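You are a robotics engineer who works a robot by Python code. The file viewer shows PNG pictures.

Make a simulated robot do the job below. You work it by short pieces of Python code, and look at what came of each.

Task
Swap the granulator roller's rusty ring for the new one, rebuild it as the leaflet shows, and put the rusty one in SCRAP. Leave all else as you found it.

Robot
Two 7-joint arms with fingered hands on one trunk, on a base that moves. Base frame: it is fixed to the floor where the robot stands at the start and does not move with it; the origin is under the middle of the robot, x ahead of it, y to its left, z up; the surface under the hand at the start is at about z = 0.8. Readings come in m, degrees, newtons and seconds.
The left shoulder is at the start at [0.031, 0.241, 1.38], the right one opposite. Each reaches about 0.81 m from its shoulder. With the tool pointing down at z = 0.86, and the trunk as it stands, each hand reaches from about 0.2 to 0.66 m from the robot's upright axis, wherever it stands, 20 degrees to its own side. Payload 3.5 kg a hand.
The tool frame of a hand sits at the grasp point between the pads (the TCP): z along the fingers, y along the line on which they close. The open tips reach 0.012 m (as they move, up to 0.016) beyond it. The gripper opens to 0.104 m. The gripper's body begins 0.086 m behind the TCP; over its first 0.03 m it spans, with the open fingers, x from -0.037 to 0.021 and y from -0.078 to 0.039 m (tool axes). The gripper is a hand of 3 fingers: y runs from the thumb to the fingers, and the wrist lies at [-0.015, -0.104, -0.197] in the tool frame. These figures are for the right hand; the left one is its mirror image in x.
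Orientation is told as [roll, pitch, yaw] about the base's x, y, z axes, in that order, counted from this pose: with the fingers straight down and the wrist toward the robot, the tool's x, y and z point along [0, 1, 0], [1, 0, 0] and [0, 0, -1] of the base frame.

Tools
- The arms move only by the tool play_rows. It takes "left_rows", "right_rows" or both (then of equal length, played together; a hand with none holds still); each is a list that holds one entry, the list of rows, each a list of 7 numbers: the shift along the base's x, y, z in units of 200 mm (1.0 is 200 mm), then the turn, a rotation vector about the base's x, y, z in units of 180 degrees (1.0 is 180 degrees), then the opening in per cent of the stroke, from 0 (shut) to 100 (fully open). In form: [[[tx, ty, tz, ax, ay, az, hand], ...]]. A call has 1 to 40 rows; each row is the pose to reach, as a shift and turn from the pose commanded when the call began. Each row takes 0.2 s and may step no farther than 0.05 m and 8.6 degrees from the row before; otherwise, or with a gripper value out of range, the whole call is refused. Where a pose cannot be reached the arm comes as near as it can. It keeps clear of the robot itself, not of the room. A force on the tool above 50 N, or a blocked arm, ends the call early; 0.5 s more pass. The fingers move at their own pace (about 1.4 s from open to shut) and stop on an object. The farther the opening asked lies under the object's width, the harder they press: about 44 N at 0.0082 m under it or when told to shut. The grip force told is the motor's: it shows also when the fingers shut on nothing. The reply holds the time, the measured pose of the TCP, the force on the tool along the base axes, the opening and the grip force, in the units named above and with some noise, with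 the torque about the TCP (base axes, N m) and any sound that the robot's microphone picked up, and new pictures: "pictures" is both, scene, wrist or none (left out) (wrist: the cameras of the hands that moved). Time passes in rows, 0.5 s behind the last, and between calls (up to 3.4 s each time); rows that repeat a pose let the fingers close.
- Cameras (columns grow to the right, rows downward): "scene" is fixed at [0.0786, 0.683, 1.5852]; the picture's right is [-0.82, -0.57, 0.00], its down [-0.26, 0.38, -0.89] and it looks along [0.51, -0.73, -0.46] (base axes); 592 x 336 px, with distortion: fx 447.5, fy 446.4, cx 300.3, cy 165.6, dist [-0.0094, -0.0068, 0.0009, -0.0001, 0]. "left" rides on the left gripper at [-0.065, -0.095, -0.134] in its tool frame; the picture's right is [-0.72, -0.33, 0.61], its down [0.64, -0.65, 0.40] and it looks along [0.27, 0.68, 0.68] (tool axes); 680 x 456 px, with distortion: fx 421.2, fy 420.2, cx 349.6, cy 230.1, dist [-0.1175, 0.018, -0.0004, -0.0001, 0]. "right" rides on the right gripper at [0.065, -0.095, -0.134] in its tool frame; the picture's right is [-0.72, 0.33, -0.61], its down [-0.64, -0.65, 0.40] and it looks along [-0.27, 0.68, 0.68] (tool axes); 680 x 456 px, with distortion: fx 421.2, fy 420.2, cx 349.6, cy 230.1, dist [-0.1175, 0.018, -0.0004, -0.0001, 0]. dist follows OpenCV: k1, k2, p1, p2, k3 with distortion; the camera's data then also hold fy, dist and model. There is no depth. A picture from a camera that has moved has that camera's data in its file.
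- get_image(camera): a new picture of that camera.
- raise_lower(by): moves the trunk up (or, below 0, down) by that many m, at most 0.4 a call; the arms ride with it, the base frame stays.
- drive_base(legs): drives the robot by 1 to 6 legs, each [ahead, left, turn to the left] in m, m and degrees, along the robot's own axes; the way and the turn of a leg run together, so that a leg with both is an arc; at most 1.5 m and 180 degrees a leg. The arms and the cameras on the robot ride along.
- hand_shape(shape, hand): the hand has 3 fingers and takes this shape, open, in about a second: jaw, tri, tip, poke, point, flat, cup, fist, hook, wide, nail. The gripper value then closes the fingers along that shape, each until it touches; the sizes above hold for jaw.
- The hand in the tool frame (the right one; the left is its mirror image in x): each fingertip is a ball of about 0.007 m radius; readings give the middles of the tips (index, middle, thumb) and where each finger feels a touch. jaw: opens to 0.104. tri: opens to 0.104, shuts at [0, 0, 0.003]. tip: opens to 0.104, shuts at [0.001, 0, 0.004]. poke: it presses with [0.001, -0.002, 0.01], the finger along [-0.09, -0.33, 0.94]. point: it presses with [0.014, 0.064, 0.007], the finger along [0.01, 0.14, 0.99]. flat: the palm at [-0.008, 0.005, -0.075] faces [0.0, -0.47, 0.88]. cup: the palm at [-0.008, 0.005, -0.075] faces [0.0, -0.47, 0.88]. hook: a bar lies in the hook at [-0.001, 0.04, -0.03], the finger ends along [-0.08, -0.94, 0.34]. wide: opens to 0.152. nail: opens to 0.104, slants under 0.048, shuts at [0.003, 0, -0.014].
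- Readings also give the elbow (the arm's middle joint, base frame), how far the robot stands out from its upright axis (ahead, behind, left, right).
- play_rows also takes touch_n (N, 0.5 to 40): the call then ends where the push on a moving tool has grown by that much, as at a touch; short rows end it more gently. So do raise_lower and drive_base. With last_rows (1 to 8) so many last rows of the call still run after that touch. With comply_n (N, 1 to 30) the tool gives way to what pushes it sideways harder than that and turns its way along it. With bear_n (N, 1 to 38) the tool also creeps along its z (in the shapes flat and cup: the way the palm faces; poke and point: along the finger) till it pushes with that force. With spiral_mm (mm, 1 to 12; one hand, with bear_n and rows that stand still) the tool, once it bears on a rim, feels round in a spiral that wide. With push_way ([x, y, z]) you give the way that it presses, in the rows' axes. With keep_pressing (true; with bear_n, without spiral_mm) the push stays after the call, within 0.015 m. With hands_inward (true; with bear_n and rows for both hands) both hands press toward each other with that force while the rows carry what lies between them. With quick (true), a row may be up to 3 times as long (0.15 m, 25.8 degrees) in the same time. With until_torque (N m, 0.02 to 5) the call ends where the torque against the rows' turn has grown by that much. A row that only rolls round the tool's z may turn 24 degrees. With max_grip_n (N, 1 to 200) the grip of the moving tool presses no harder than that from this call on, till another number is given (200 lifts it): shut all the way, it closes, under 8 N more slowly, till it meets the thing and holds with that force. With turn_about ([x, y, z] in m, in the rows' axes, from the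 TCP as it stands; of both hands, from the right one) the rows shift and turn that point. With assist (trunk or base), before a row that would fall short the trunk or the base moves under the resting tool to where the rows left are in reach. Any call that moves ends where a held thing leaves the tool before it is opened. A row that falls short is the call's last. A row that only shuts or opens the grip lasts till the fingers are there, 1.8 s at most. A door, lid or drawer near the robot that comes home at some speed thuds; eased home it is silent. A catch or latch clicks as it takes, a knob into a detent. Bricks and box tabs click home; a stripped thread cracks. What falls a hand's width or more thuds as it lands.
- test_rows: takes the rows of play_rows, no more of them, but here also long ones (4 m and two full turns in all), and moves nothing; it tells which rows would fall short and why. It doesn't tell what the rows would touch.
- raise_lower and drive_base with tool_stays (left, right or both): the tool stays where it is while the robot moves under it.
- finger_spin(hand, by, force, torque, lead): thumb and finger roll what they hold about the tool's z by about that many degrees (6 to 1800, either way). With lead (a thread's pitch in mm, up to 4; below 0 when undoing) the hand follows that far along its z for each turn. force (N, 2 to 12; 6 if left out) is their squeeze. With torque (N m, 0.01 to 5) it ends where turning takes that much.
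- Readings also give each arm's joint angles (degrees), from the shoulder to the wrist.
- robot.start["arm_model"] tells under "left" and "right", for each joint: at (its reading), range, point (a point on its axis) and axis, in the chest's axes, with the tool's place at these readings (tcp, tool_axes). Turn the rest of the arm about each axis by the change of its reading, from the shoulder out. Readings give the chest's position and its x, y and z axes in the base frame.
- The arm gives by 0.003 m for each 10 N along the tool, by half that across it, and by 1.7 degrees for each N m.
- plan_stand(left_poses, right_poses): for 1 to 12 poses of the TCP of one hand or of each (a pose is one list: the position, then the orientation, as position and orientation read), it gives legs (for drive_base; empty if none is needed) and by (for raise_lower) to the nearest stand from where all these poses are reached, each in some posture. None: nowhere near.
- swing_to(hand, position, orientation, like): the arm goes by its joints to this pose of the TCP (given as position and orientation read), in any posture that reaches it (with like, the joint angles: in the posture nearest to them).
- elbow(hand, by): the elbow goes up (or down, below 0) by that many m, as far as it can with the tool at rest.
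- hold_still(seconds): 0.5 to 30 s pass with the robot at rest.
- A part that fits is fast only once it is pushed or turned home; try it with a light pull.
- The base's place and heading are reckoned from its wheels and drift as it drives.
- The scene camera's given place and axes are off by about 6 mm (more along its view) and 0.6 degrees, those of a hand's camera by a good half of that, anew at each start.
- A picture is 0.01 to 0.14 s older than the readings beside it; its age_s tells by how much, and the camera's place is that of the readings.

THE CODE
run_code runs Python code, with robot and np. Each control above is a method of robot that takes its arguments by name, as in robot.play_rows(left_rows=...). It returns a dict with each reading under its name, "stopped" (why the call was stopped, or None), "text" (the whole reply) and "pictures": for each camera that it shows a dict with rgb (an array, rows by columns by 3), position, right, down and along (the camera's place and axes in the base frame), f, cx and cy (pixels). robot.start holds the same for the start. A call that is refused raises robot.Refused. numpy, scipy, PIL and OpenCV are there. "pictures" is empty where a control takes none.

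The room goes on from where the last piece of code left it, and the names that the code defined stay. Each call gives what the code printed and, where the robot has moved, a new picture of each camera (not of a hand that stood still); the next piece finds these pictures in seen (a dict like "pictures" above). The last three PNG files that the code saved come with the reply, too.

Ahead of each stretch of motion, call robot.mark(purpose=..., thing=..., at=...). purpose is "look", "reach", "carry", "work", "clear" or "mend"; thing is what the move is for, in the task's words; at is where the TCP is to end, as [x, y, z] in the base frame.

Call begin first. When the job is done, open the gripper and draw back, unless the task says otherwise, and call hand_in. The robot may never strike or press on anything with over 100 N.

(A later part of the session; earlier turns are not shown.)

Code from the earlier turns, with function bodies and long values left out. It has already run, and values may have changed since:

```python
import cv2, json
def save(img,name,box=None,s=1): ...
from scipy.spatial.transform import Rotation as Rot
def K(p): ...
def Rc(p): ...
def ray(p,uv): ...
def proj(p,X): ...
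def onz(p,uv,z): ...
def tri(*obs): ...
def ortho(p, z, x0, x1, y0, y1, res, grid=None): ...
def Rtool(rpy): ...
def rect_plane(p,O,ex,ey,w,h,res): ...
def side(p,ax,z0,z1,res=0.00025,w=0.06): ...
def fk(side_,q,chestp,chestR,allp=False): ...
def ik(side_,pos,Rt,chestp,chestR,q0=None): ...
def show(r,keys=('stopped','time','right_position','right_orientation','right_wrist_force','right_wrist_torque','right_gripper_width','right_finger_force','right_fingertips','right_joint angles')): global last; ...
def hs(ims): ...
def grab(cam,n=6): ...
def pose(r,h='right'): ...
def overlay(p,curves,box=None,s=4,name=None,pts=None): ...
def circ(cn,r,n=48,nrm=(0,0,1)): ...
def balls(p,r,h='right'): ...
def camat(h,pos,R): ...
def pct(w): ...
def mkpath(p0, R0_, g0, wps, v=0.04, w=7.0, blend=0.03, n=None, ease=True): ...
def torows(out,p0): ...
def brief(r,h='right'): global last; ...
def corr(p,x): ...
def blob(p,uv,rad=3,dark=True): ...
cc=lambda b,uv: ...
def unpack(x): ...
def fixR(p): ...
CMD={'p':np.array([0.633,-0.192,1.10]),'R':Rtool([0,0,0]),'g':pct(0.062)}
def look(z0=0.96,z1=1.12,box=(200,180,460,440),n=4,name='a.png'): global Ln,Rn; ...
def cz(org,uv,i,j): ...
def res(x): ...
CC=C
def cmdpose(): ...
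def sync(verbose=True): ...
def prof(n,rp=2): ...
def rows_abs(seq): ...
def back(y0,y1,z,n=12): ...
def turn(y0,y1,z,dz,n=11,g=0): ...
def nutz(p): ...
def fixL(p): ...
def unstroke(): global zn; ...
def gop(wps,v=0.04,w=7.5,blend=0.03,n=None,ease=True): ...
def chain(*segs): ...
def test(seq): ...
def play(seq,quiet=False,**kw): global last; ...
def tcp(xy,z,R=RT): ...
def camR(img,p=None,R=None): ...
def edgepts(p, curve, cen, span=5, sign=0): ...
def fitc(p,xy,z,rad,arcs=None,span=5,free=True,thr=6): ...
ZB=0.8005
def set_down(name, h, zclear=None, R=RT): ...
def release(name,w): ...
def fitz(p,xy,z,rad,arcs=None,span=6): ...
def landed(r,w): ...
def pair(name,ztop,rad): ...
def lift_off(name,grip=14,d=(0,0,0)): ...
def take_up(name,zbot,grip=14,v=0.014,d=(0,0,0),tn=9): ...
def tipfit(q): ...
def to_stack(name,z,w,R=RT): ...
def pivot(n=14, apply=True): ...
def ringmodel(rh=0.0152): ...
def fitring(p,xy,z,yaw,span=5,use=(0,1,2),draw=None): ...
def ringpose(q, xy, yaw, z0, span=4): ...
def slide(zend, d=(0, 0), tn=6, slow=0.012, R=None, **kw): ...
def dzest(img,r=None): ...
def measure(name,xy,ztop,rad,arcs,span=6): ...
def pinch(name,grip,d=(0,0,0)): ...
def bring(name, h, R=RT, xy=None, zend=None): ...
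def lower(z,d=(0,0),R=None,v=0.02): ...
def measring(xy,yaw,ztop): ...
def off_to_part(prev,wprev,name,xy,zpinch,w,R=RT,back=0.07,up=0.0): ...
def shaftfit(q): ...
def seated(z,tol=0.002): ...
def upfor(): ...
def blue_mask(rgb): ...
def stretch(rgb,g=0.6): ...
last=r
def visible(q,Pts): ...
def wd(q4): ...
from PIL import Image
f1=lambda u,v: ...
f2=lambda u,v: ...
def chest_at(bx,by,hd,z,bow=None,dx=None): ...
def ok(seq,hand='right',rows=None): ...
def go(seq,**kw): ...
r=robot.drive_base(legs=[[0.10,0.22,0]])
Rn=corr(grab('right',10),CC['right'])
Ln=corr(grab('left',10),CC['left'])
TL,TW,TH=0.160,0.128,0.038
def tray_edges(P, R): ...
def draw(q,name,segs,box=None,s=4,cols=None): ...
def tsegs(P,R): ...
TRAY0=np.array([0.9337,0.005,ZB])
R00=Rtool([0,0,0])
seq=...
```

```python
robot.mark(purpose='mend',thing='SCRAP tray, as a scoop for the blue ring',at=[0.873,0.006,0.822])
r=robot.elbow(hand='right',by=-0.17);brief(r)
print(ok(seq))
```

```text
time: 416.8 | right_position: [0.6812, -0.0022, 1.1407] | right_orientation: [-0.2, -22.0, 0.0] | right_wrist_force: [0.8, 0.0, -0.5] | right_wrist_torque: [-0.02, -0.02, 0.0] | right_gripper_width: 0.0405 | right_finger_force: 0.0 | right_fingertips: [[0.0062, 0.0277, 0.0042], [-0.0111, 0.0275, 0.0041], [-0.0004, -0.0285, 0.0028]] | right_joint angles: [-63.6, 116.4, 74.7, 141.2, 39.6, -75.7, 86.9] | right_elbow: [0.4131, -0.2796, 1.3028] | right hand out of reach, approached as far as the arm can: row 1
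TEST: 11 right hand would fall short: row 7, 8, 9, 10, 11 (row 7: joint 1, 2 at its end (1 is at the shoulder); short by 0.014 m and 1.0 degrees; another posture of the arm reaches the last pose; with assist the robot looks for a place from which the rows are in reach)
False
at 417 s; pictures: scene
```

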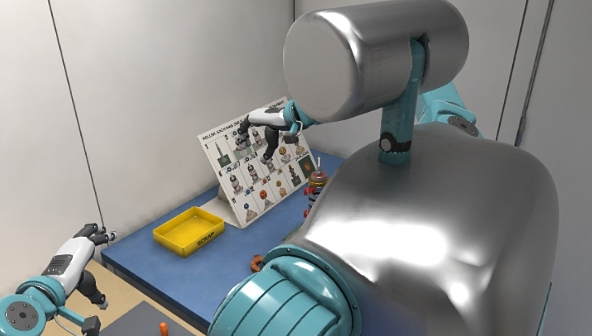

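```python
def chest(r=None):
    r=last if r is None else r
    return np.array(r['chest position']),np.array(r['chest axes']).T
print([k for k in last.keys()])
cp,cR=chest();qn=np.array(last['right_joint angles'])
print(fk('right',qn,cp,cR)[0])
for P,rpy in [((0.72,0.0,1.14),(0,-22,0)),((0.78,0.0,1.08),(0,-15,0)),((0.72,0.05,1.2),(0,-40,0)),((0.70,-0.1,1.2),(0,-40,0))]:
    q,e,el=ik('right',np.array(P),Rtool(rpy),cp,cR,q0=[70,40,-60,110,50,-80,50])
    print(P,rpy,np.round(q),round(e,1),np.round(el,3))
    for t in np.linspace(0,1,9):
        p_,R_,pts=fk('right',qn+(q-qn)*t,cp,cR,True);print('   ',np.round(p_,3),np.round(pts[3],3))
```

```text
['stopped', 'text', 'time', 'left_position', 'left_orientation', 'left_wrist_force', 'left_wrist_torque', 'left_gripper_width', 'left_finger_force', 'left_shape', 'left_fingertips', 'left_joint angles', 'left_elbow', 'right_position', 'right_orientation', 'right_wrist_force', 'right_wrist_torque', 'right_gripper_width', 'right_finger_force', 'right_shape', 'right_fingertips', 'right_joint angles', 'right_elbow', 'right hand out of reach, approached as far as the arm can', 'trunk travel left (down, up)', 'robot x, y, heading', 'stands out', 'chest position', 'chest axes', 'pictures']
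[ 0.6811 -0.0022  1.1402]
(0.72, 0.0, 1.14) (0, -22, 0) [ 79.  58. -64. 133.  36. -83.  69.] 0.0 [ 0.443 -0.264  1.213]
    [ 0.681 -0.002  1.14 ] [ 0.416 -0.28   1.303]
    [ 0.686 -0.087  1.156] [ 0.37  -0.299  1.317]
    [ 0.677 -0.154  1.162] [ 0.327 -0.314  1.307]
    [ 0.665 -0.194  1.153] [ 0.3   -0.322  1.279]
    [ 0.663 -0.199  1.134] [ 0.294 -0.324  1.242]
    [ 0.674 -0.173  1.118] [ 0.312 -0.318  1.207]
    [ 0.692 -0.122  1.113] [ 0.349 -0.306  1.187]
    [ 0.71  -0.059  1.122] [ 0.396 -0.288  1.188]
    [ 0.72 -0.    1.14] [ 0.443 -0.264  1.213]
(0.78, 0.0, 1.08) (0, -15, 0) [ 76.  51. -68. 114.  37. -75.  62.] 0.0 [ 0.468 -0.239  1.193]
    [ 0.681 -0.002  1.14 ] [ 0.416 -0.28   1.303]
    [ 0.693 -0.1    1.153] [ 0.367 -0.301  1.314]
    [ 0.687 -0.18   1.152] [ 0.323 -0.316  1.299]
    [ 0.677 -0.228  1.132] [ 0.297 -0.323  1.264]
    [ 0.679 -0.235  1.099] [ 0.294 -0.322  1.221]
    [ 0.698 -0.203  1.069] [ 0.318 -0.312  1.183]
    [ 0.728 -0.142  1.055] [ 0.361 -0.294  1.161]
    [ 0.758 -0.068  1.06 ] [ 0.416 -0.269  1.163]
    [ 0.78 -0.    1.08] [ 0.468 -0.239  1.193]
(0.72, 0.05, 1.2) (0, -40, 0) [ 82.  50. -68. 139.  16. -92.  76.] 0.0 [ 0.478 -0.234  1.215]
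    [ 0.681 -0.002  1.14 ] [ 0.416 -0.28   1.303]
    [ 0.686 -0.094  1.161] [ 0.365 -0.302  1.314]
    [ 0.675 -0.164  1.17 ] [ 0.321 -0.317  1.299]
    [ 0.664 -0.2    1.161] [ 0.296 -0.324  1.263]
    [ 0.666 -0.198  1.145] [ 0.296 -0.322  1.22 ]
    [ 0.682 -0.161  1.136] [ 0.324 -0.311  1.183]
    [ 0.704 -0.097  1.143] [ 0.372 -0.292  1.166]
    [ 0.718 -0.022  1.168] [ 0.428 -0.266  1.176]
    [0.72 0.05 1.2 ] [ 0.478 -0.234  1.215]
(0.7, -0.1, 1.2) (0, -40, 0) [ 47.  85. -32. 141.  27. -58.  71.] 0.0 [ 0.31  -0.322  1.24 ]
    [ 0.681 -0.002  1.14 ] [ 0.416 -0.28   1.303]
    [ 0.688 -0.045  1.157] [ 0.387 -0.291  1.321]
    [ 0.689 -0.085  1.172] [ 0.357 -0.301  1.328]
    [ 0.687 -0.117  1.183] [ 0.329 -0.31   1.324]
    [ 0.684 -0.139  1.189] [ 0.307 -0.317  1.312]
    [ 0.684 -0.148  1.191] [ 0.294 -0.321  1.294]
    [ 0.687 -0.144  1.192] [ 0.29  -0.324  1.273]
    [ 0.692 -0.128  1.195] [ 0.295 -0.324  1.254]
    [ 0.7 -0.1  1.2] [ 0.31  -0.322  1.24 ]
at 417 s; pictures: none, as the robot has not moved
```

```python
P=np.array([0.73,0.02,1.175]);rpy=[0,-32,0]
q,e,el=ik('right',P,Rtool(rpy),cp,cR,q0=[70,40,-60,110,50,-80,50]);print(np.round(q),e,min(fk('right',qn+(q-qn)*t,cp,cR)[0][2] for t in np.linspace(0,1,20)))
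r=robot.swing_to(hand='right',position=list(map(float,P)),orientation=rpy,like=list(map(float,q)));brief(r)
CMD['p'],CMD['R']=P.copy(),Rtool(rpy)
seq=chain(([((0.84,0.007,0.98),Rtool([0,-8,0]),32),((0.873,0.006,0.89),R00,32),((0.873,0.006,0.86),R00,32)],dict(v=0.04,w=7.5,blend=0.04)))
r=go(seq)
Rn=corr(grab('right',8),CC['right']);Ln=corr(grab('left',8),CC['left'])
print(draw(Rn,'/tmp/a1.png',tsegs(TRAY0,np.eye(3))),draw(Ln,'/tmp/a2.png',tsegs(TRAY0,np.eye(3))))
```

```text
[ 89.  56. -75. 135.  27. -83.  77.] 0.0018713568842647775 1.1313446948198933
time: 421.8 | right_position: [0.7307, 0.0201, 1.1744] | right_orientation: [-0.1, -31.8, 0.1] | right_wrist_force: [0.3, 0.1, -0.3] | right_wrist_torque: [0.01, 0.0, 0.02] | right_gripper_width: 0.0407 | right_finger_force: 0.1 | right_fingertips: [[0.0062, 0.0277, 0.0042], [-0.0111, 0.0275, 0.0041], [-0.0004, -0.0285, 0.0028]] | right_joint angles: [84.4, 55.8, -70.2, 134.8, 26.6, -83.8, 74.6] | right_elbow: [0.4551, -0.2566, 1.2278]
time: 424.4 | right_position: [0.8738, 0.0082, 0.859] | right_orientation: [-0.1, 0.3, 0.1] | right_wrist_force: [-0.4, 0.0, -0.3] | right_wrist_torque: [-0.01, -0.03, 0.02] | right_gripper_width: 0.0348 | right_finger_force: 0.1 | right_fingertips: [[0.0059, 0.0238, 0.0043], [-0.0109, 0.0247, 0.004], [-0.0005, -0.0254, 0.0031]] | right_joint angles: [69.6, 24.1, -79.8, 54.0, 46.4, -45.8, 43.0] | right_elbow: [0.526, -0.1169, 1.1338] | right joints allow a turn about the tool's z of: [50.0, -20.0]
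   err [ 0.8  2.2 -1. ]
((117, 62, 486, 447), 2.3376623376623376) ((416, 238, 576, 378), 5.625)
at 424 s; pictures: scene, right, a1.png, a2.png
```

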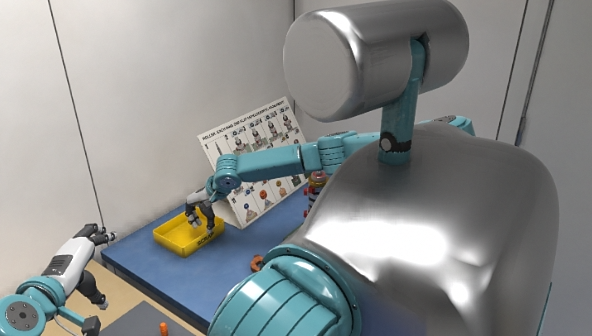

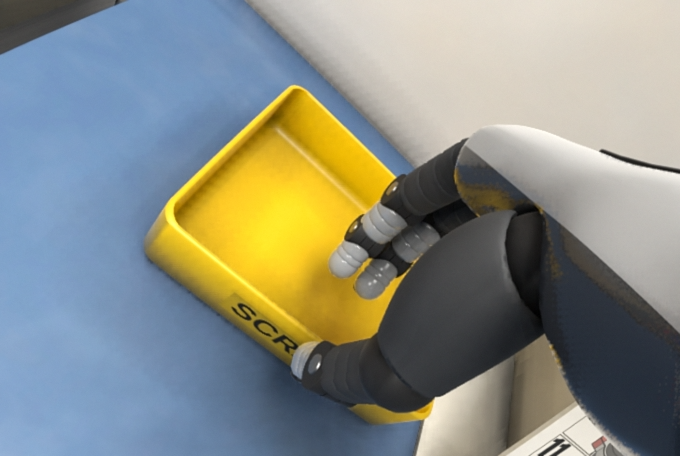

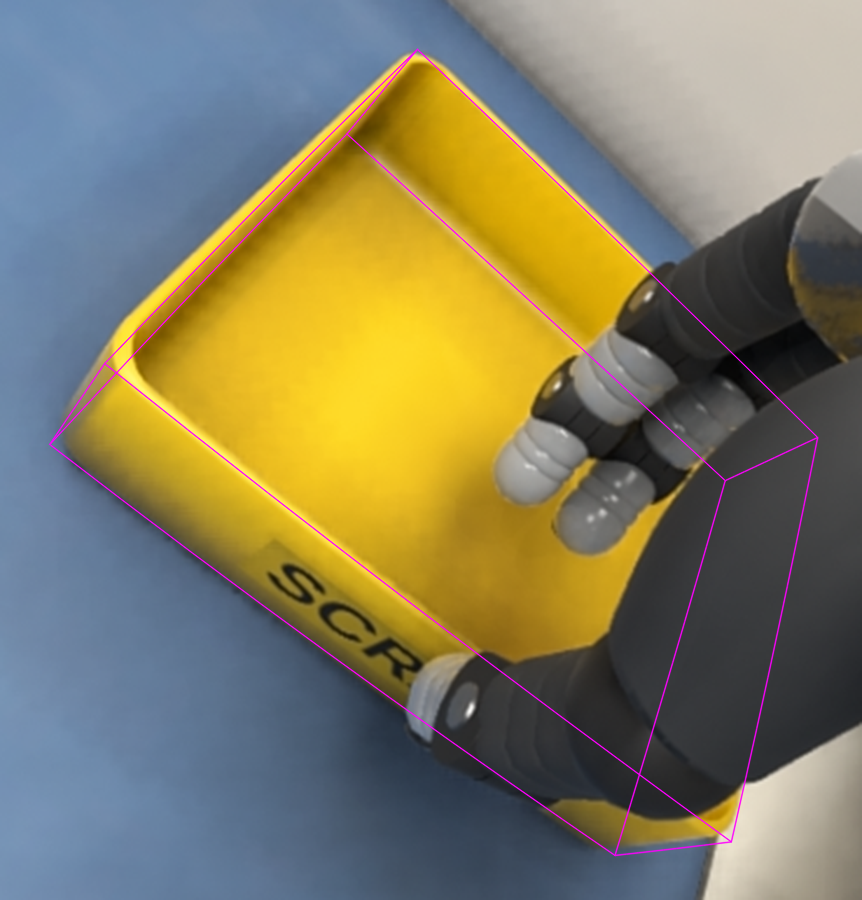

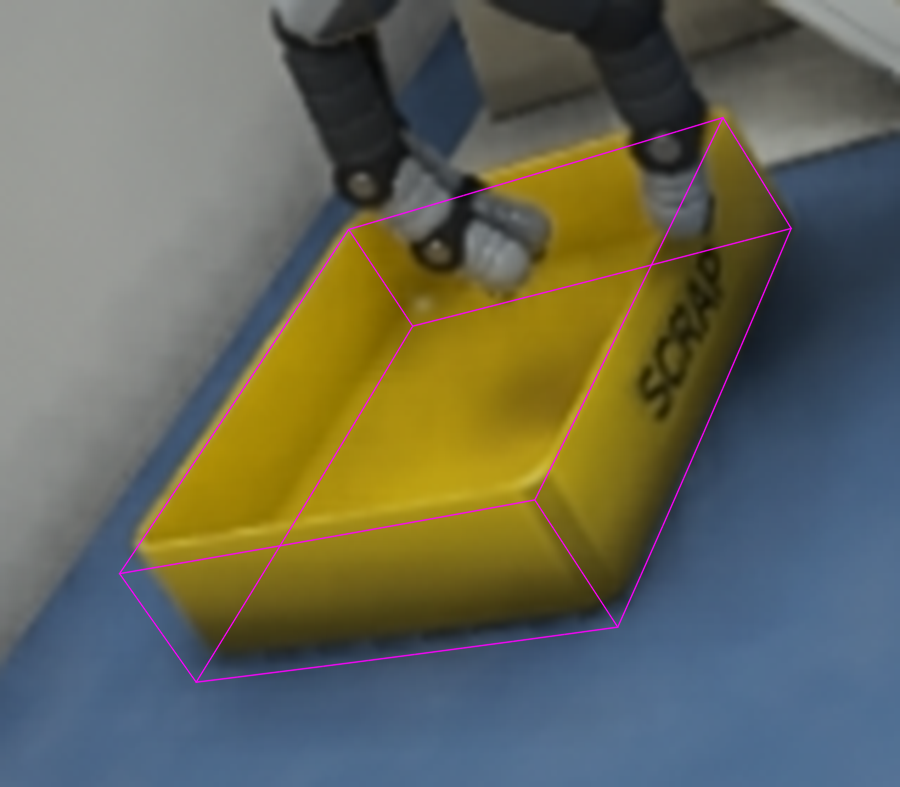

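```python
seq=gop([((0.8728,0.005,0.825),R00,16)],v=0.012)
r=go(seq,touch_n=8)
if not r['stopped']:
    r=play([(CMD['p'].copy(),R00,0)]*2,max_grip_n=20)
    F0=np.array(r['right_wrist_force']);p0=CMD['p'].copy()
    seq=[(p0+[0,0,0.0015*k],R00,0) for k in range(1,7)]
    r=play(seq,touch_n=6)
    print(F0,r['stopped'])
```

```text
time: 426.5 | right_position: [0.8738, 0.0051, 0.8237] | right_orientation: [-0.1, 0.2, 0.0] | right_wrist_force: [-0.3, -0.7, -0.3] | right_wrist_torque: [0.02, -0.01, 0.0] | right_gripper_width: 0.0198 | right_finger_force: 0.0 | right_fingertips: [[0.006, 0.0132, 0.0035], [-0.0109, 0.017, 0.0028], [0.0003, -0.0147, 0.0018]] | right_joint angles: [67.6, 21.0, -81.9, 46.9, 47.1, -40.1, 42.0] | right_elbow: [0.5238, -0.1033, 1.1217] | right joints allow a turn about the tool's z of: [40.0, -10.0]
   err [ 1.   0.1 -1.3]
time: 428.0 | right_position: [0.8739, 0.0052, 0.8237] | right_orientation: [-0.2, 0.2, 0.0] | right_wrist_force: [-0.4, 0.3, 0.2] | right_mean force: [-0.16, 0.06, 0.03] | right_wrist_torque: [-0.01, 0.02, 0.0] | right_gripper_width: 0.0022 | right_finger_force: 19.8 | right_fingertips: [[0.0027, 0.0023, 0.0032], [-0.0112, 0.0044, 0.0022], [-0.0006, -0.0082, 0.0022]] | right_touch: [[0.0031, -0.0011, 0.0039], [-0.0111, -0.0002, 0.003], [-0.0014, -0.0028, 0.0015]] | right_joint angles: [67.6, 21.0, -81.9, 46.9, 47.0, -40.1, 42.0] | right_elbow: [0.5238, -0.1033, 1.1217] | right joints allow a turn about the tool's z of: [40.0, -10.0]
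   err [ 1.1  0.2 -1.3]
time: 429.5 | right_position: [0.872, 0.0046, 0.8347] | right_orientation: [-0.1, 0.2, 0.1] | right_wrist_force: [-0.4, -0.2, -1.5] | right_wrist_torque: [0.03, -0.01, 0.0] | right_gripper_width: 0.0008 | right_finger_force: 19.8 | right_fingertips: [[0.0027, 0.0023, 0.0032], [-0.0112, 0.0044, 0.0022], [-0.0014, -0.0085, 0.0022]] | right_touch: [[0.0021, -0.0009, 0.0032], [-0.0109, -0.0007, 0.0025], [-0.0019, -0.0033, 0.0021]] | right_joint angles: [68.2, 22.3, -81.6, 49.4, 46.8, -41.6, 42.5] | right_elbow: [0.526, -0.1103, 1.1259] | right joints allow a turn about the tool's z of: [50.0, -10.0]
   err [-0.8 -0.4  0.7]
[-0.4  0.3  0.2] None
at 430 s; pictures: scene, right
```

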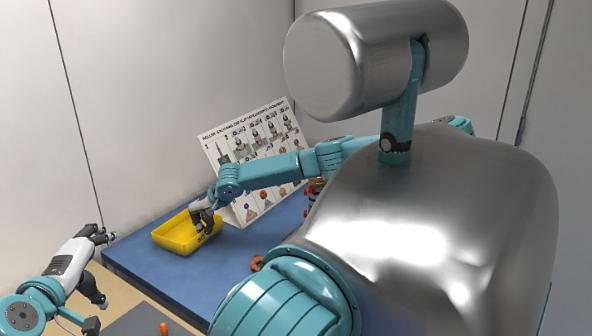

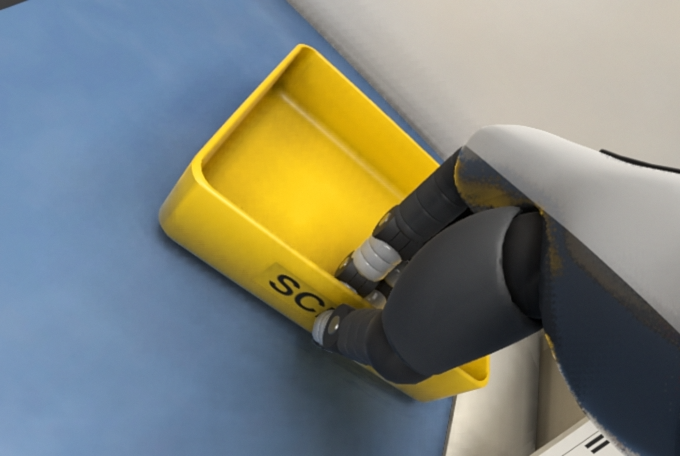

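```python
from scipy.spatial import ConvexHull
from scipy.ndimage import map_coordinates
from scipy.optimize import least_squares
def toolcam(img,h='right'):
    q=camat(h,np.zeros(3),np.eye(3));q['rgb']=img['rgb'];return corr(q,CC[h])
def rrect(w,l,r,n=5):
    out=[]
    for k,(sx,sy) in enumerate(((1,1),(-1,1),(-1,-1),(1,-1))):
        for a in np.radians(np.linspace(0,90,n)+90*k): out.append([sx*(w/2-r)+r*np.cos(a),sy*(l/2-r)+r*np.sin(a)])
    return np.array(out)
def tray_pts(d):
    w,l,h=d;o=rrect(w,l,0.006)
    return np.vstack([np.c_[o,np.full(len(o),0.001)],np.c_[o,np.full(len(o),h)]])
def yel(rgb):
    a=rgb.astype(float);return (np.minimum(a[...,0],a[...,1]*1.15)-a[...,2])/(a.sum(2)/3+25)
def fit_tray(cams,P,R,d=None,free_d=False,its=(14,8,5,3,3),prior=None):
    d=np.array([TW,TL,TH] if d is None else d,float);P=np.array(P,float);Ys=[yel(q['rgb']) for q in cams]
    for W in its:
        obs=[]
        for q,Y in zip(cams,Ys):
            M=tray_pts(d);X=P+M@R.T;Xc=(X-q['position'])@Rc(q).T;n2=Xc[:,:2]/Xc[:,2:];h=ConvexHull(n2).vertices
            for i,j in zip(h,np.roll(h,-1)):
                L=np.linalg.norm(n2[i]-n2[j])*420
                if L<8: continue
                for t in np.linspace(0.05,0.95,max(2,int(L/5))):
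                    x=X[i]*(1-t)+X[j]*t;u=proj(q,[x,x+(X[j]-X[i])*1e-3]);tg=u[1]-u[0];tg/=np.linalg.norm(tg);nn=np.array([tg[1],-tg[0]])
                    if nn@(u[0]-proj(q,P+R[:,2]*d[2]/2)[0])<0: nn=-nn
                    s=np.arange(-W-3,W+3.01,0.25);uv=u[0]+s[:,None]*nn
                    if uv.min()<1 or uv[:,0].max()>Y.shape[1]-2 or uv[:,1].max()>Y.shape[0]-2: continue
                    y=map_coordinates(Y,uv[:,::-1].T,order=1)
                    if y[:6].mean()<0.35 or y[-6:].mean()>0.2: continue
                    k=np.where(y>0.5*(np.median(y[y>0.35])+y[-6:].mean()))[0]
                    if len(k)==0: continue
                    obs.append((q,i,j,t,u[0]+s[k[-1]]*nn,nn))
        def f(x):
            R_=Rot.from_rotvec(x[3:6]).as_matrix()@R;X=P+x[:3]+tray_pts(d+(x[6:9] if free_d else 0))@R_.T;res=[]
            for q in cams:
                o=[o_ for o_ in obs if o_[0] is q]
                if not o: continue
                u=proj(q,[X[i]*(1-t)+X[j]*t for _,i,j,t,_,_ in o]);res+=list(((u-np.array([o_[4] for o_ in o]))*np.array([o_[5] for o_ in o])).sum(1))
            return np.r_[res,x[:3]*20,x[3:6]*2,x[6:9]*100,[] if prior is None else prior(P+x[:3],R_)]
        s=least_squares(f,np.zeros(9),loss='cauchy',f_scale=max(0.6,W/5),x_scale=0.001)
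        P=P+s.x[:3];R=Rot.from_rotvec(s.x[3:6]).as_matrix()@R
        if free_d: d=d+s.x[6:9]
    print('tray fit n',len(obs),'median res',round(np.median(np.abs(s.fun[:len(obs)])),2),'dims',np.round(d*1000,1))
    return P,R,d
Rg_=grab('right',8);qT=toolcam(Rg_)
# first guess: turned about 8 degrees about the pinch
Rw=Rot.from_euler('z',-10,degrees=True).as_matrix();Pw=CMD['p']+np.array([0,0,-0.024])+Rw@np.array([0.061,0,0])
Pt=CMD['R'].T@(Pw-CMD['p']);Rt_=CMD['R'].T@Rw
Pt,Rt_,d_=fit_tray([qT],Pt,Rt_,its=(25,14,8,5,3,3))
print(np.round(Pt,4),Rot.from_matrix(CMD['R']@Rt_).as_euler('xyz',degrees=True))
draw(qT,'/tmp/a1.png',tsegs(Pt,Rt_))
save(grab('left',6)['rgb'],'/tmp/a2.png',box=(400,200,600,400),s=4)
```

```text
tray fit n 129 median res 0.02 dims [128. 160.  38.]
[0.0047 0.0599 0.0272] [-0.0991  3.5201  4.1022]
at 430 s; pictures: a1.png, a2.png
```

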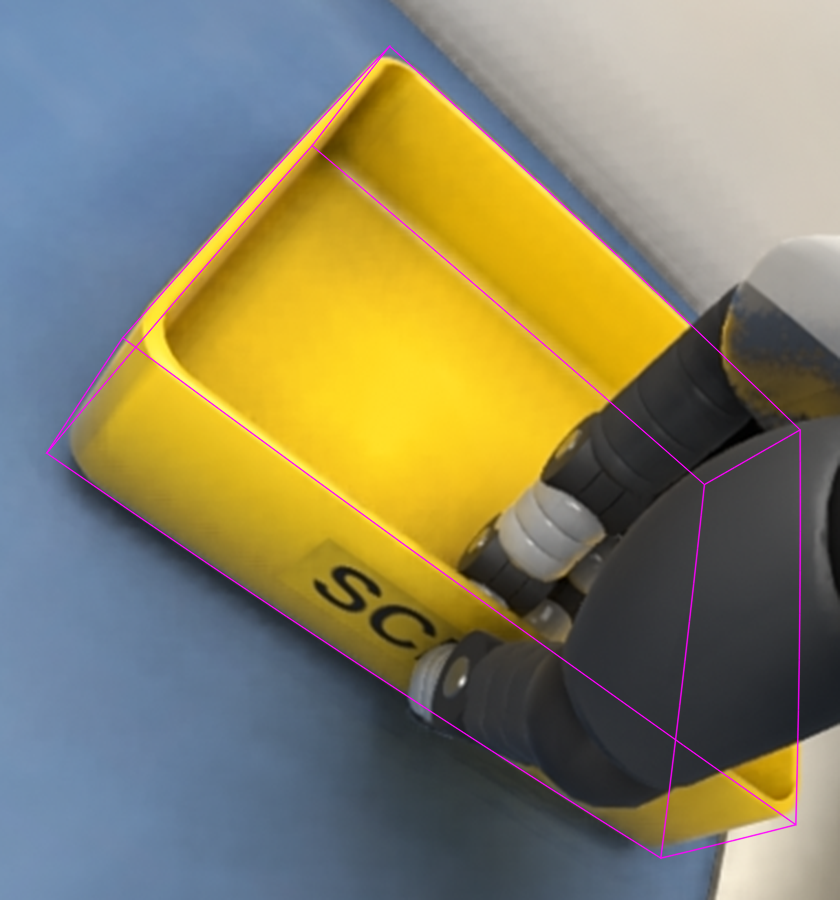

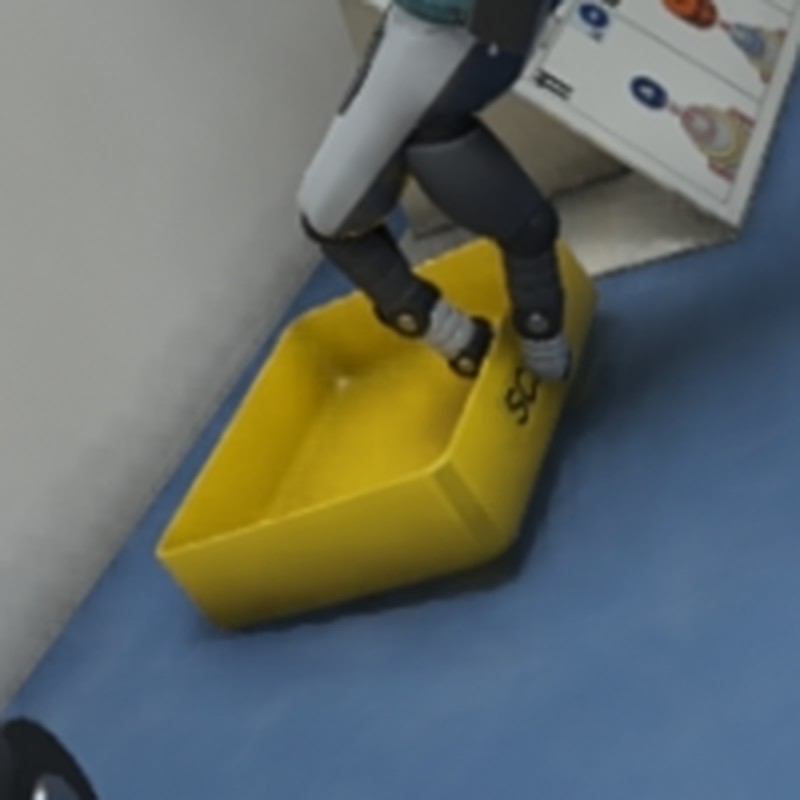

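```python
robot.mark(purpose='mend',thing='SCRAP tray, as a scoop for the blue ring',at=[0.84,0.04,0.90])
p0=CMD['p'].copy()
seq=[(p0,R00,0)]+gop([((0.868,0.008,0.865),Rtool([0,-4,0]),0),((0.84,0.04,0.90),Rtool([0,-8,0]),0)],v=0.015,blend=0.02)
r=go(seq,max_grip_n=44)
qT=toolcam(grab('right',8));Pt,Rt_,d_=fit_tray([qT],Pt,Rt_,its=(25,14,8,5,3,3))
print(np.round(Pt,4),Rot.from_matrix(R00@Rt_).as_euler('xyz',degrees=True))
draw(qT,'/tmp/a1.png',tsegs(Pt,Rt_))
```

```text
time: 431.6 | right_position: [0.8388, 0.0409, 0.9008] | right_orientation: [-0.2, -7.8, -0.1] | right_wrist_force: [0.0, 0.4, -1.4] | right_wrist_torque: [-0.01, 0.08, 0.01] | right_gripper_width: 0.0 | right_finger_force: 43.9 | right_fingertips: [[0.0051, 0.0032, 0.0044], [-0.0112, 0.0044, 0.0022], [0.0, -0.0062, 0.0015]] | right_touch: [[0.0063, 0.0004, 0.0025], [-0.0119, 0.0005, 0.0018], [-0.0002, -0.0019, 0.0028]] | right_joint angles: [68.5, 32.5, -81.0, 80.7, 28.6, -55.0, 64.4] | right_elbow: [0.5043, -0.1607, 1.1332] | right joints allow a turn about the tool's z of: [90.0, -30.0]
   err [-1.2  0.9  0.8]
tray fit n 141 median res 0.03 dims [128. 160.  38.]
[0.0029 0.0542 0.0418] [-0.3757 16.7048  1.8129]
at 432 s; pictures: scene, right, a1.png
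```

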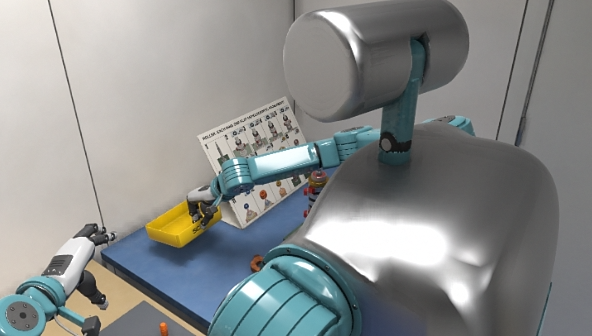

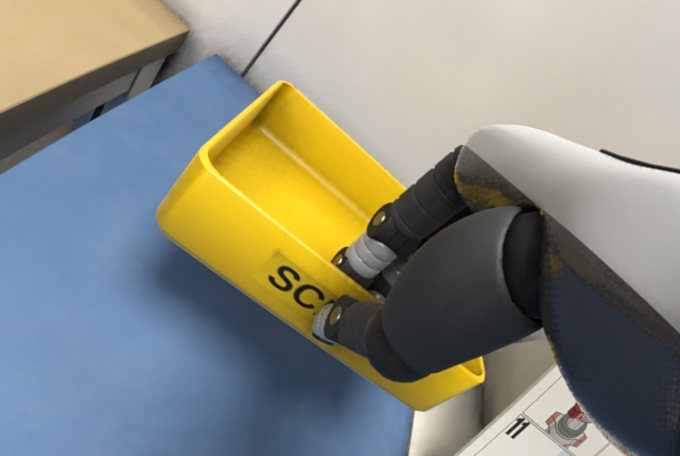

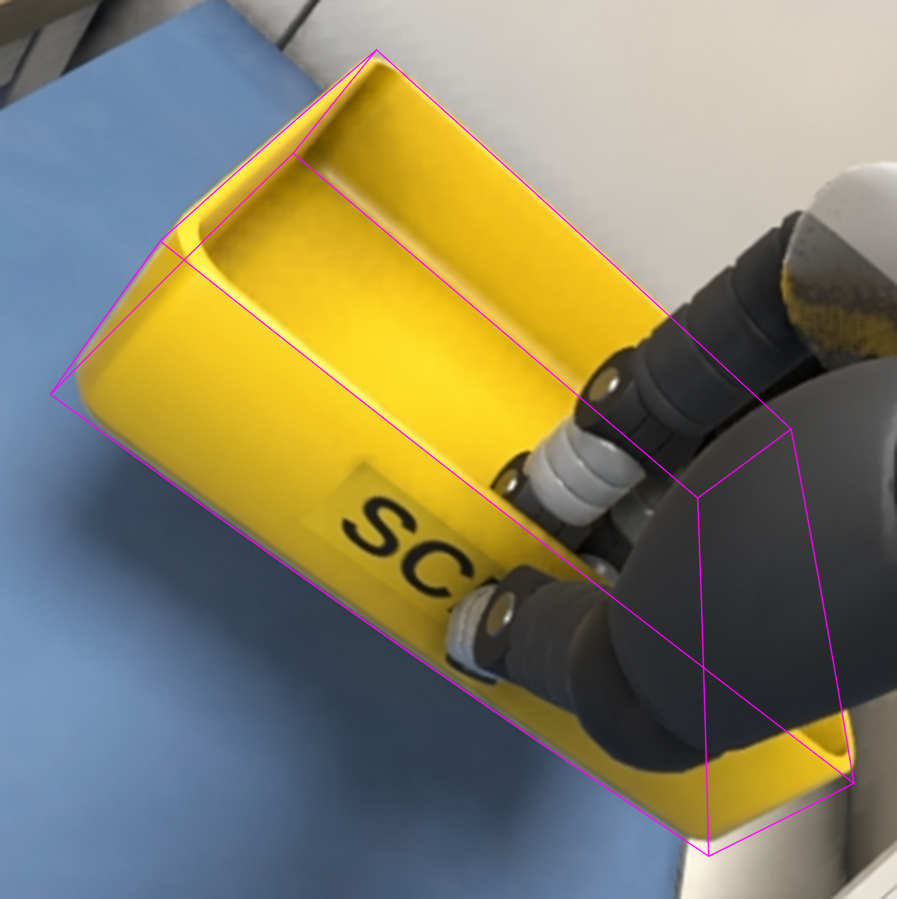

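```python
print('pinch in tray frame',np.round(Rt_.T@(np.array([0,0,0.002])-Pt),4))
RS=Rtool([90,0,-45])
seq=gop([((0.81,0.06,0.95),Rtool([30,-5,-15]),0),((0.785,0.07,0.945),Rtool([75,0,-38]),0),((0.78,0.07,0.905),RS,0)],v=0.025,w=6,blend=0.02)
low=min((p+(Pt+tray_pts(d_)@Rt_.T)@R.T)[:,2].min() for p,R,g in seq);print('lowest tray point',round(low,3),len(seq))
cp,cR=chest();q=np.array(last['right_joint angles'])
for p,R,g in seq[::3]+[seq[-1]]:
    q,e,el=ik('right',p,R,cp,cR,q0=q);print(np.round(q),np.round(el,3))
print(ok(seq))
```

```text
pinch in tray frame [-0.0634 -0.0014  0.0225]
lowest tray point 0.826 19
[ 62.  32. -70.  82.  26. -57.  59.] [ 0.496 -0.158  1.111]
[ 55.  36. -59.  90.  28. -56.  66.] [ 0.472 -0.178  1.095]
[ 43.  37. -47.  97.  26. -52.  75.] [ 0.437 -0.187  1.066]
[ 27.  31. -30. 101.  19. -44.  78.] [ 0.387 -0.164  1.015]
[ 15.  21. -19. 101.  13. -31.  82.] [ 0.339 -0.123  0.977]
[  7.  10. -12.  95.   7. -12.  87.] [ 0.303 -0.071  0.957]
[  7.   7. -13.  83.  39.   9.  58.] [ 0.3   -0.051  0.954]
[  8.  12. -20.  83.  63.  13.  40.] [ 0.307 -0.074  0.958]
True
at 432 s; pictures: scene
```

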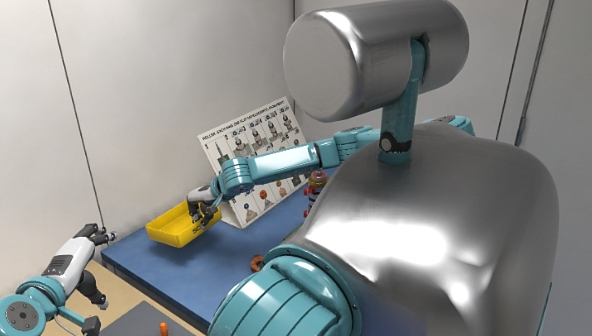

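```python
robot.mark(purpose='mend',thing='SCRAP tray, as a scoop for the blue ring',at=[0.78,0.07,0.881])
r=go(seq)
def held_tray(P,R,its=(25,14,8,5,3,3),show=True):
    global qT
    qT=toolcam(grab('right',8));P,R,_=fit_tray([qT],P,R,its=its)
    if show: draw(qT,'/tmp/a1.png',tsegs(P,R))
    return P,R
Pt,Rt_=held_tray(Pt,Rt_)
print(np.round(Pt,4),Rot.from_matrix(R00@Rt_).as_euler('xyz',degrees=True))
Rw=CMD['R']@Rt_;print('long axis',np.round(Rw[:,1],3),'open side',np.round(Rw[:,2],3),'lowest',(CMD['p']+(Pt+tray_pts(d_)@Rt_.T)@CMD['R'].T)[:,2].min())
save(grab('left',6)['rgb'],'/tmp/a2.png',s=1.5)
```

```text
time: 436.4 | right_position: [0.7803, 0.0689, 0.906] | right_orientation: [90.0, 0.2, -45.1] | right_wrist_force: [0.1, 1.0, -1.1] | right_wrist_torque: [0.06, 0.05, -0.02] | right_gripper_width: 0.0 | right_finger_force: 43.5 | right_fingertips: [[0.0051, 0.0032, 0.0044], [-0.0107, 0.0016, 0.0015], [0.0026, -0.0067, 0.002]] | right_touch: [[0.0071, 0.0015, 0.0037], [-0.009, -0.0028, 0.0], [0.0014, -0.0042, 0.0024]] | right_joint angles: [5.5, -2.3, -2.0, 82.9, -41.5, 8.5, 129.1] | right_elbow: [0.295, -0.0078, 0.9526] | right joints allow a turn about the tool's z of: [180.0, 0.0]
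   err [ 0.3 -1.1  1. ]
tray fit n 143 median res 0.23 dims [128. 160.  38.]
[-0.0115  0.0567  0.0371] [ -4.9587  10.6168 -11.4533]
long axis [ 0.189 -0.069  0.98 ] open side [-0.553 -0.832  0.048] lowest 0.8038333597463105
at 436 s; pictures: scene, right, a1.png, a2.png
```

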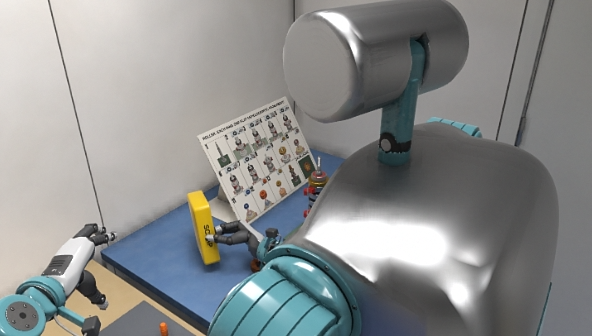

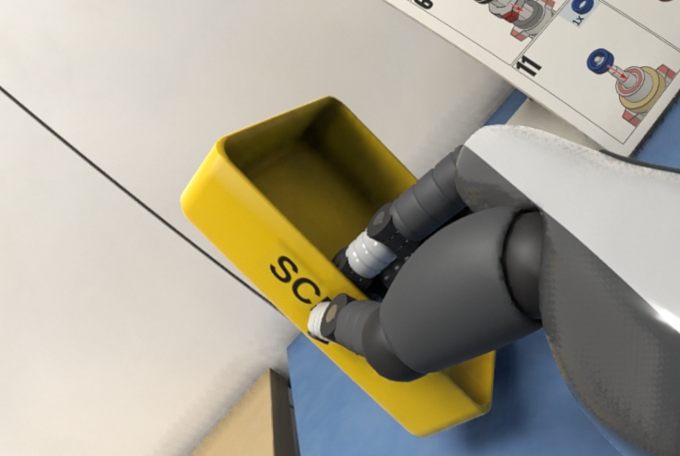

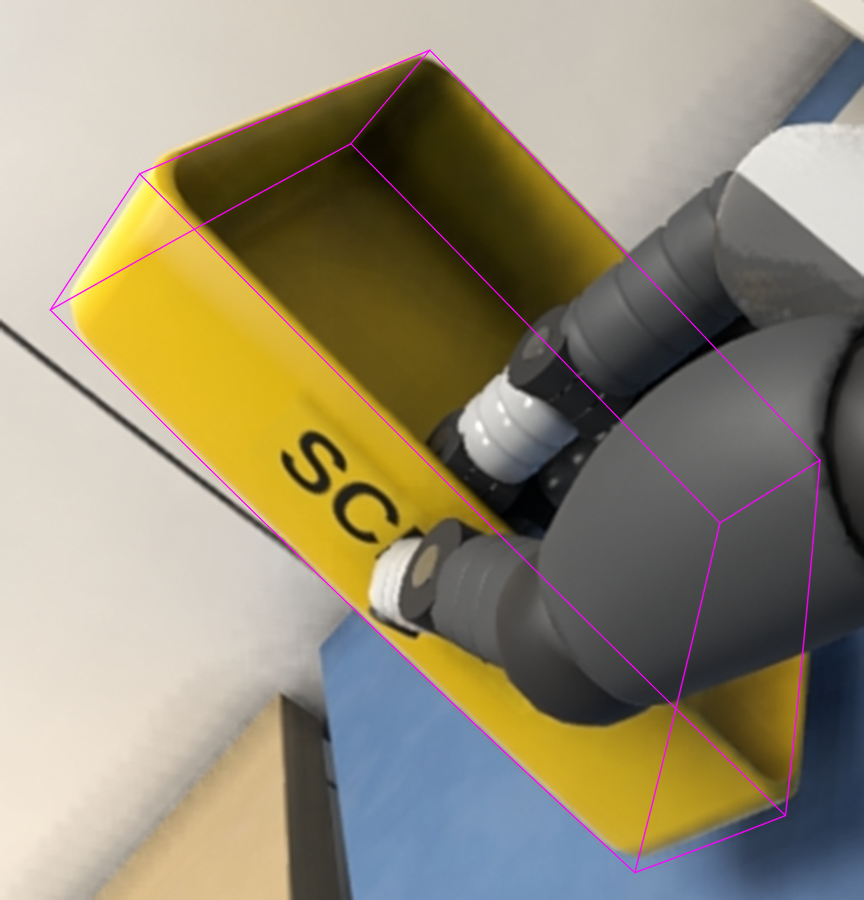

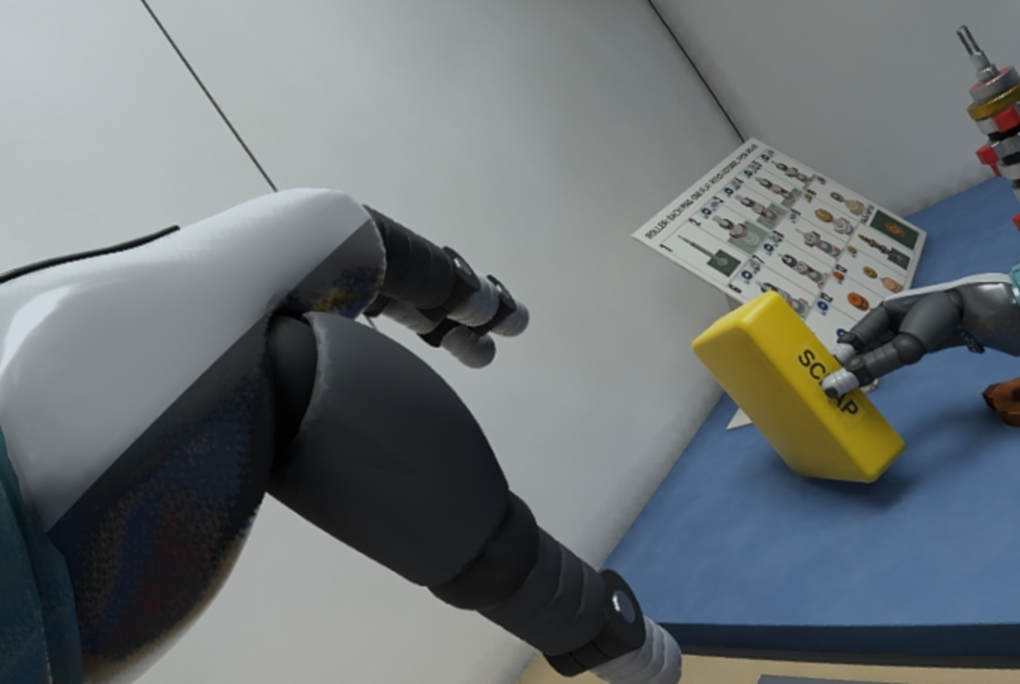

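```python
wax=Rw[:,0].copy();wax[2]=0;wax/=np.linalg.norm(wax)
Rc_=Rot.from_rotvec(wax*np.radians(2.3)).as_matrix()
print('open side after',np.round(Rc_@Rw[:,2],3))
pin=Rt_.T@(np.array([0,0,0.002])-Pt);print('pinch in tray',np.round(pin,4))
zend=ZB+TL/2+pin[1]
seq=gop([((0.78+wax[0]*-0.013,0.07+wax[1]*-0.013,zend-0.001),Rc_@RS,0)],v=0.005)
r=go(seq,touch_n=8)
Pt,Rt_=held_tray(Pt,Rt_)
Rw=CMD['R']@Rt_;print('long axis',np.round(Rw[:,1],3),'open side',np.round(Rw[:,2],3),'lowest',(CMD['p']+(Pt+tray_pts(d_)@Rt_.T)@CMD['R'].T)[:,2].min())
save(grab('left',6)['rgb'],'/tmp/a2.png',box=(430,170,680,370),s=4)
```

```text
open side after [-0.554 -0.833  0.008]
pinch in tray [-0.0633 -0.002   0.0237]
time: 438.7 | right_position: [0.7703, 0.0771, 0.8785] | right_orientation: [92.0, 0.2, -45.0] | right_wrist_force: [0.3, 0.0, -0.4] | right_wrist_torque: [-0.03, -0.03, 0.0] | right_gripper_width: 0.0 | right_finger_force: 44.0 | right_fingertips: [[0.0057, 0.0027, 0.0038], [-0.0099, 0.0029, 0.0027], [0.0014, -0.0078, 0.0017]] | right_touch: [[0.0058, -0.0005, 0.003], [-0.0098, -0.0009, 0.0021], [-0.0008, -0.0032, 0.0033]] | right_joint angles: [5.5, -4.1, -1.1, 75.7, -24.5, 16.5, 111.1] | right_elbow: [0.2944, -0.0005, 0.954] | right joints allow a turn about the tool's z of: [170.0, 0.0]
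   err [ 1.1 -0.2  1. ]
tray fit n 145 median res 0.04 dims [128. 160.  38.]
long axis [ 0.004 -0.011  1.   ] open side [-0.577 -0.817 -0.006] lowest 0.7985332258177402
at 439 s; pictures: scene, right, a1.png, a2.png
```

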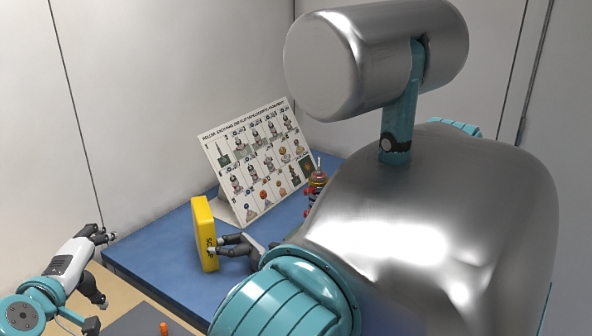

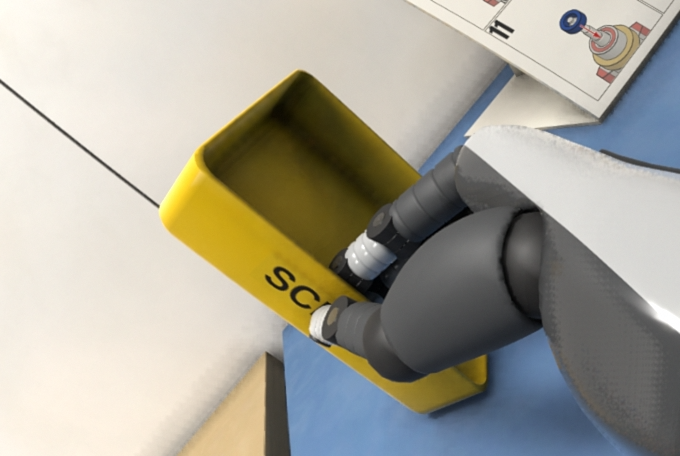

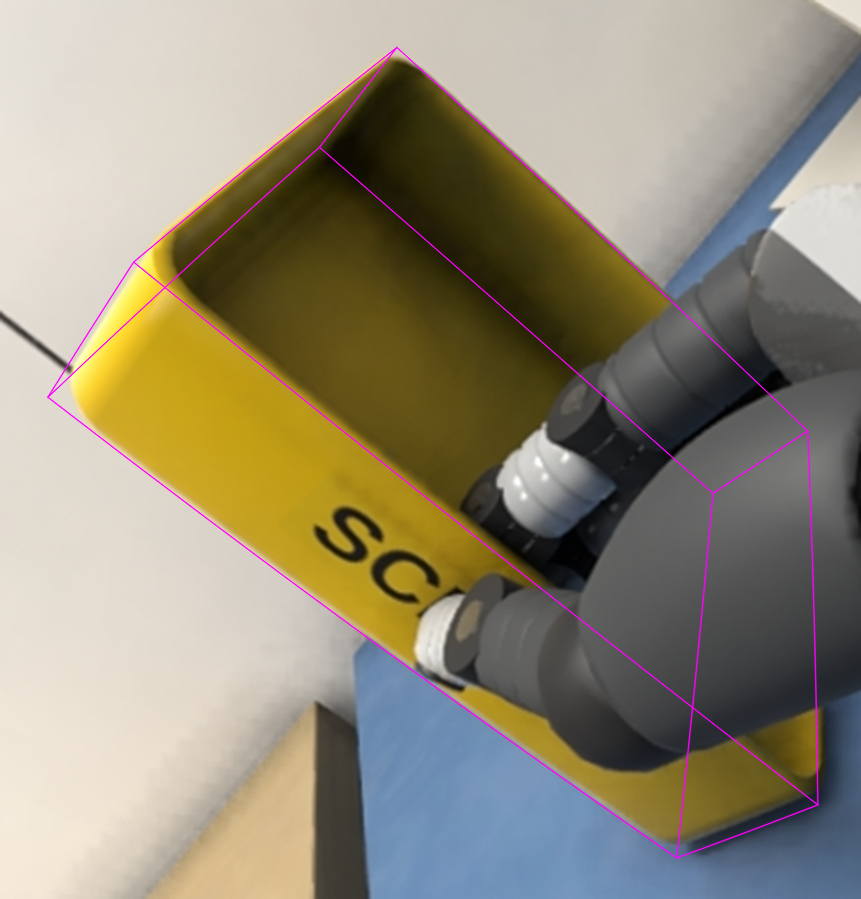

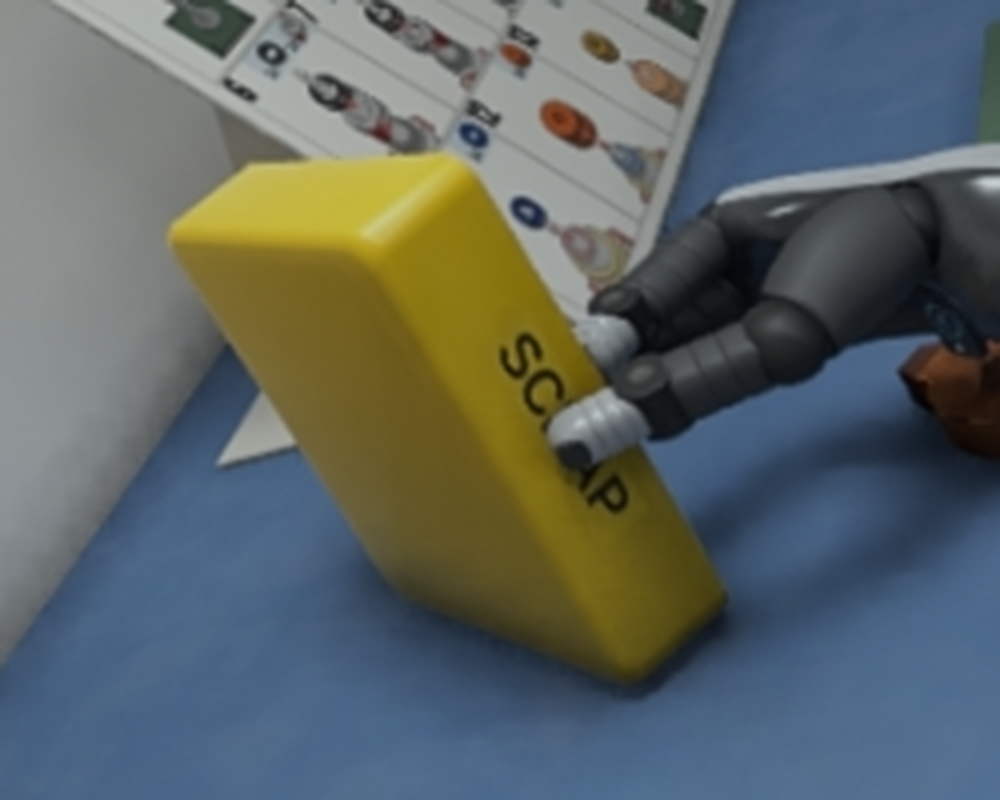

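```python
p0=CMD['p'].copy();R_=CMD['R'];nrm=Rw[:,2].copy();nrm[2]=0
seq=[(p0-[0,0,0.0006],R_,g) for g in (3,6,10,15,20,22)]
CMDk=dict(CMD);CMD['p'],CMD['R'],CMD['g']=seq[-1]
seq+=gop([(p0+nrm*0.035+[0,0,0.012],R_,22)],v=0.012);CMD.update(CMDk)
r=go(seq)
Pw=CMDk['p']+CMDk['R']@Pt;Rw=CMDk['R']@Rt_
Pt,Rt_=held_tray(CMD['R'].T@(Pw-CMD['p']),CMD['R'].T@Rw)
Pw=CMD['p']+CMD['R']@Pt;Rw=CMD['R']@Rt_;print(np.round(Pw,4),'long axis',np.round(Rw[:,1],3),'open side',np.round(Rw[:,2],3))
```

```text
time: 442.3 | right_position: [0.7486, 0.0495, 0.8898] | right_orientation: [92.0, 0.3, -45.0] | right_wrist_force: [0.1, 0.0, -0.5] | right_wrist_torque: [0.0, 0.0, 0.0] | right_gripper_width: 0.023 | right_finger_force: 0.1 | right_fingertips: [[0.0061, 0.019, 0.0045], [-0.0116, 0.0187, 0.0041], [-0.0002, -0.0193, 0.0028]] | right_joint angles: [0.7, 2.0, -3.5, 83.5, -17.9, 13.4, 110.7] | right_elbow: [0.2676, -0.0322, 0.9528] | right joints allow a turn about the tool's z of: [190.0, -70.0]
   err [-0.4  0.8  0.3]
tray fit n 132 median res 0.05 dims [128. 160.  38.]
[0.835  0.0618 0.8795] long axis [-0.003 -0.004  1.   ] open side [-0.578 -0.816 -0.005]
at 442 s; pictures: scene, right, a1.png
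```

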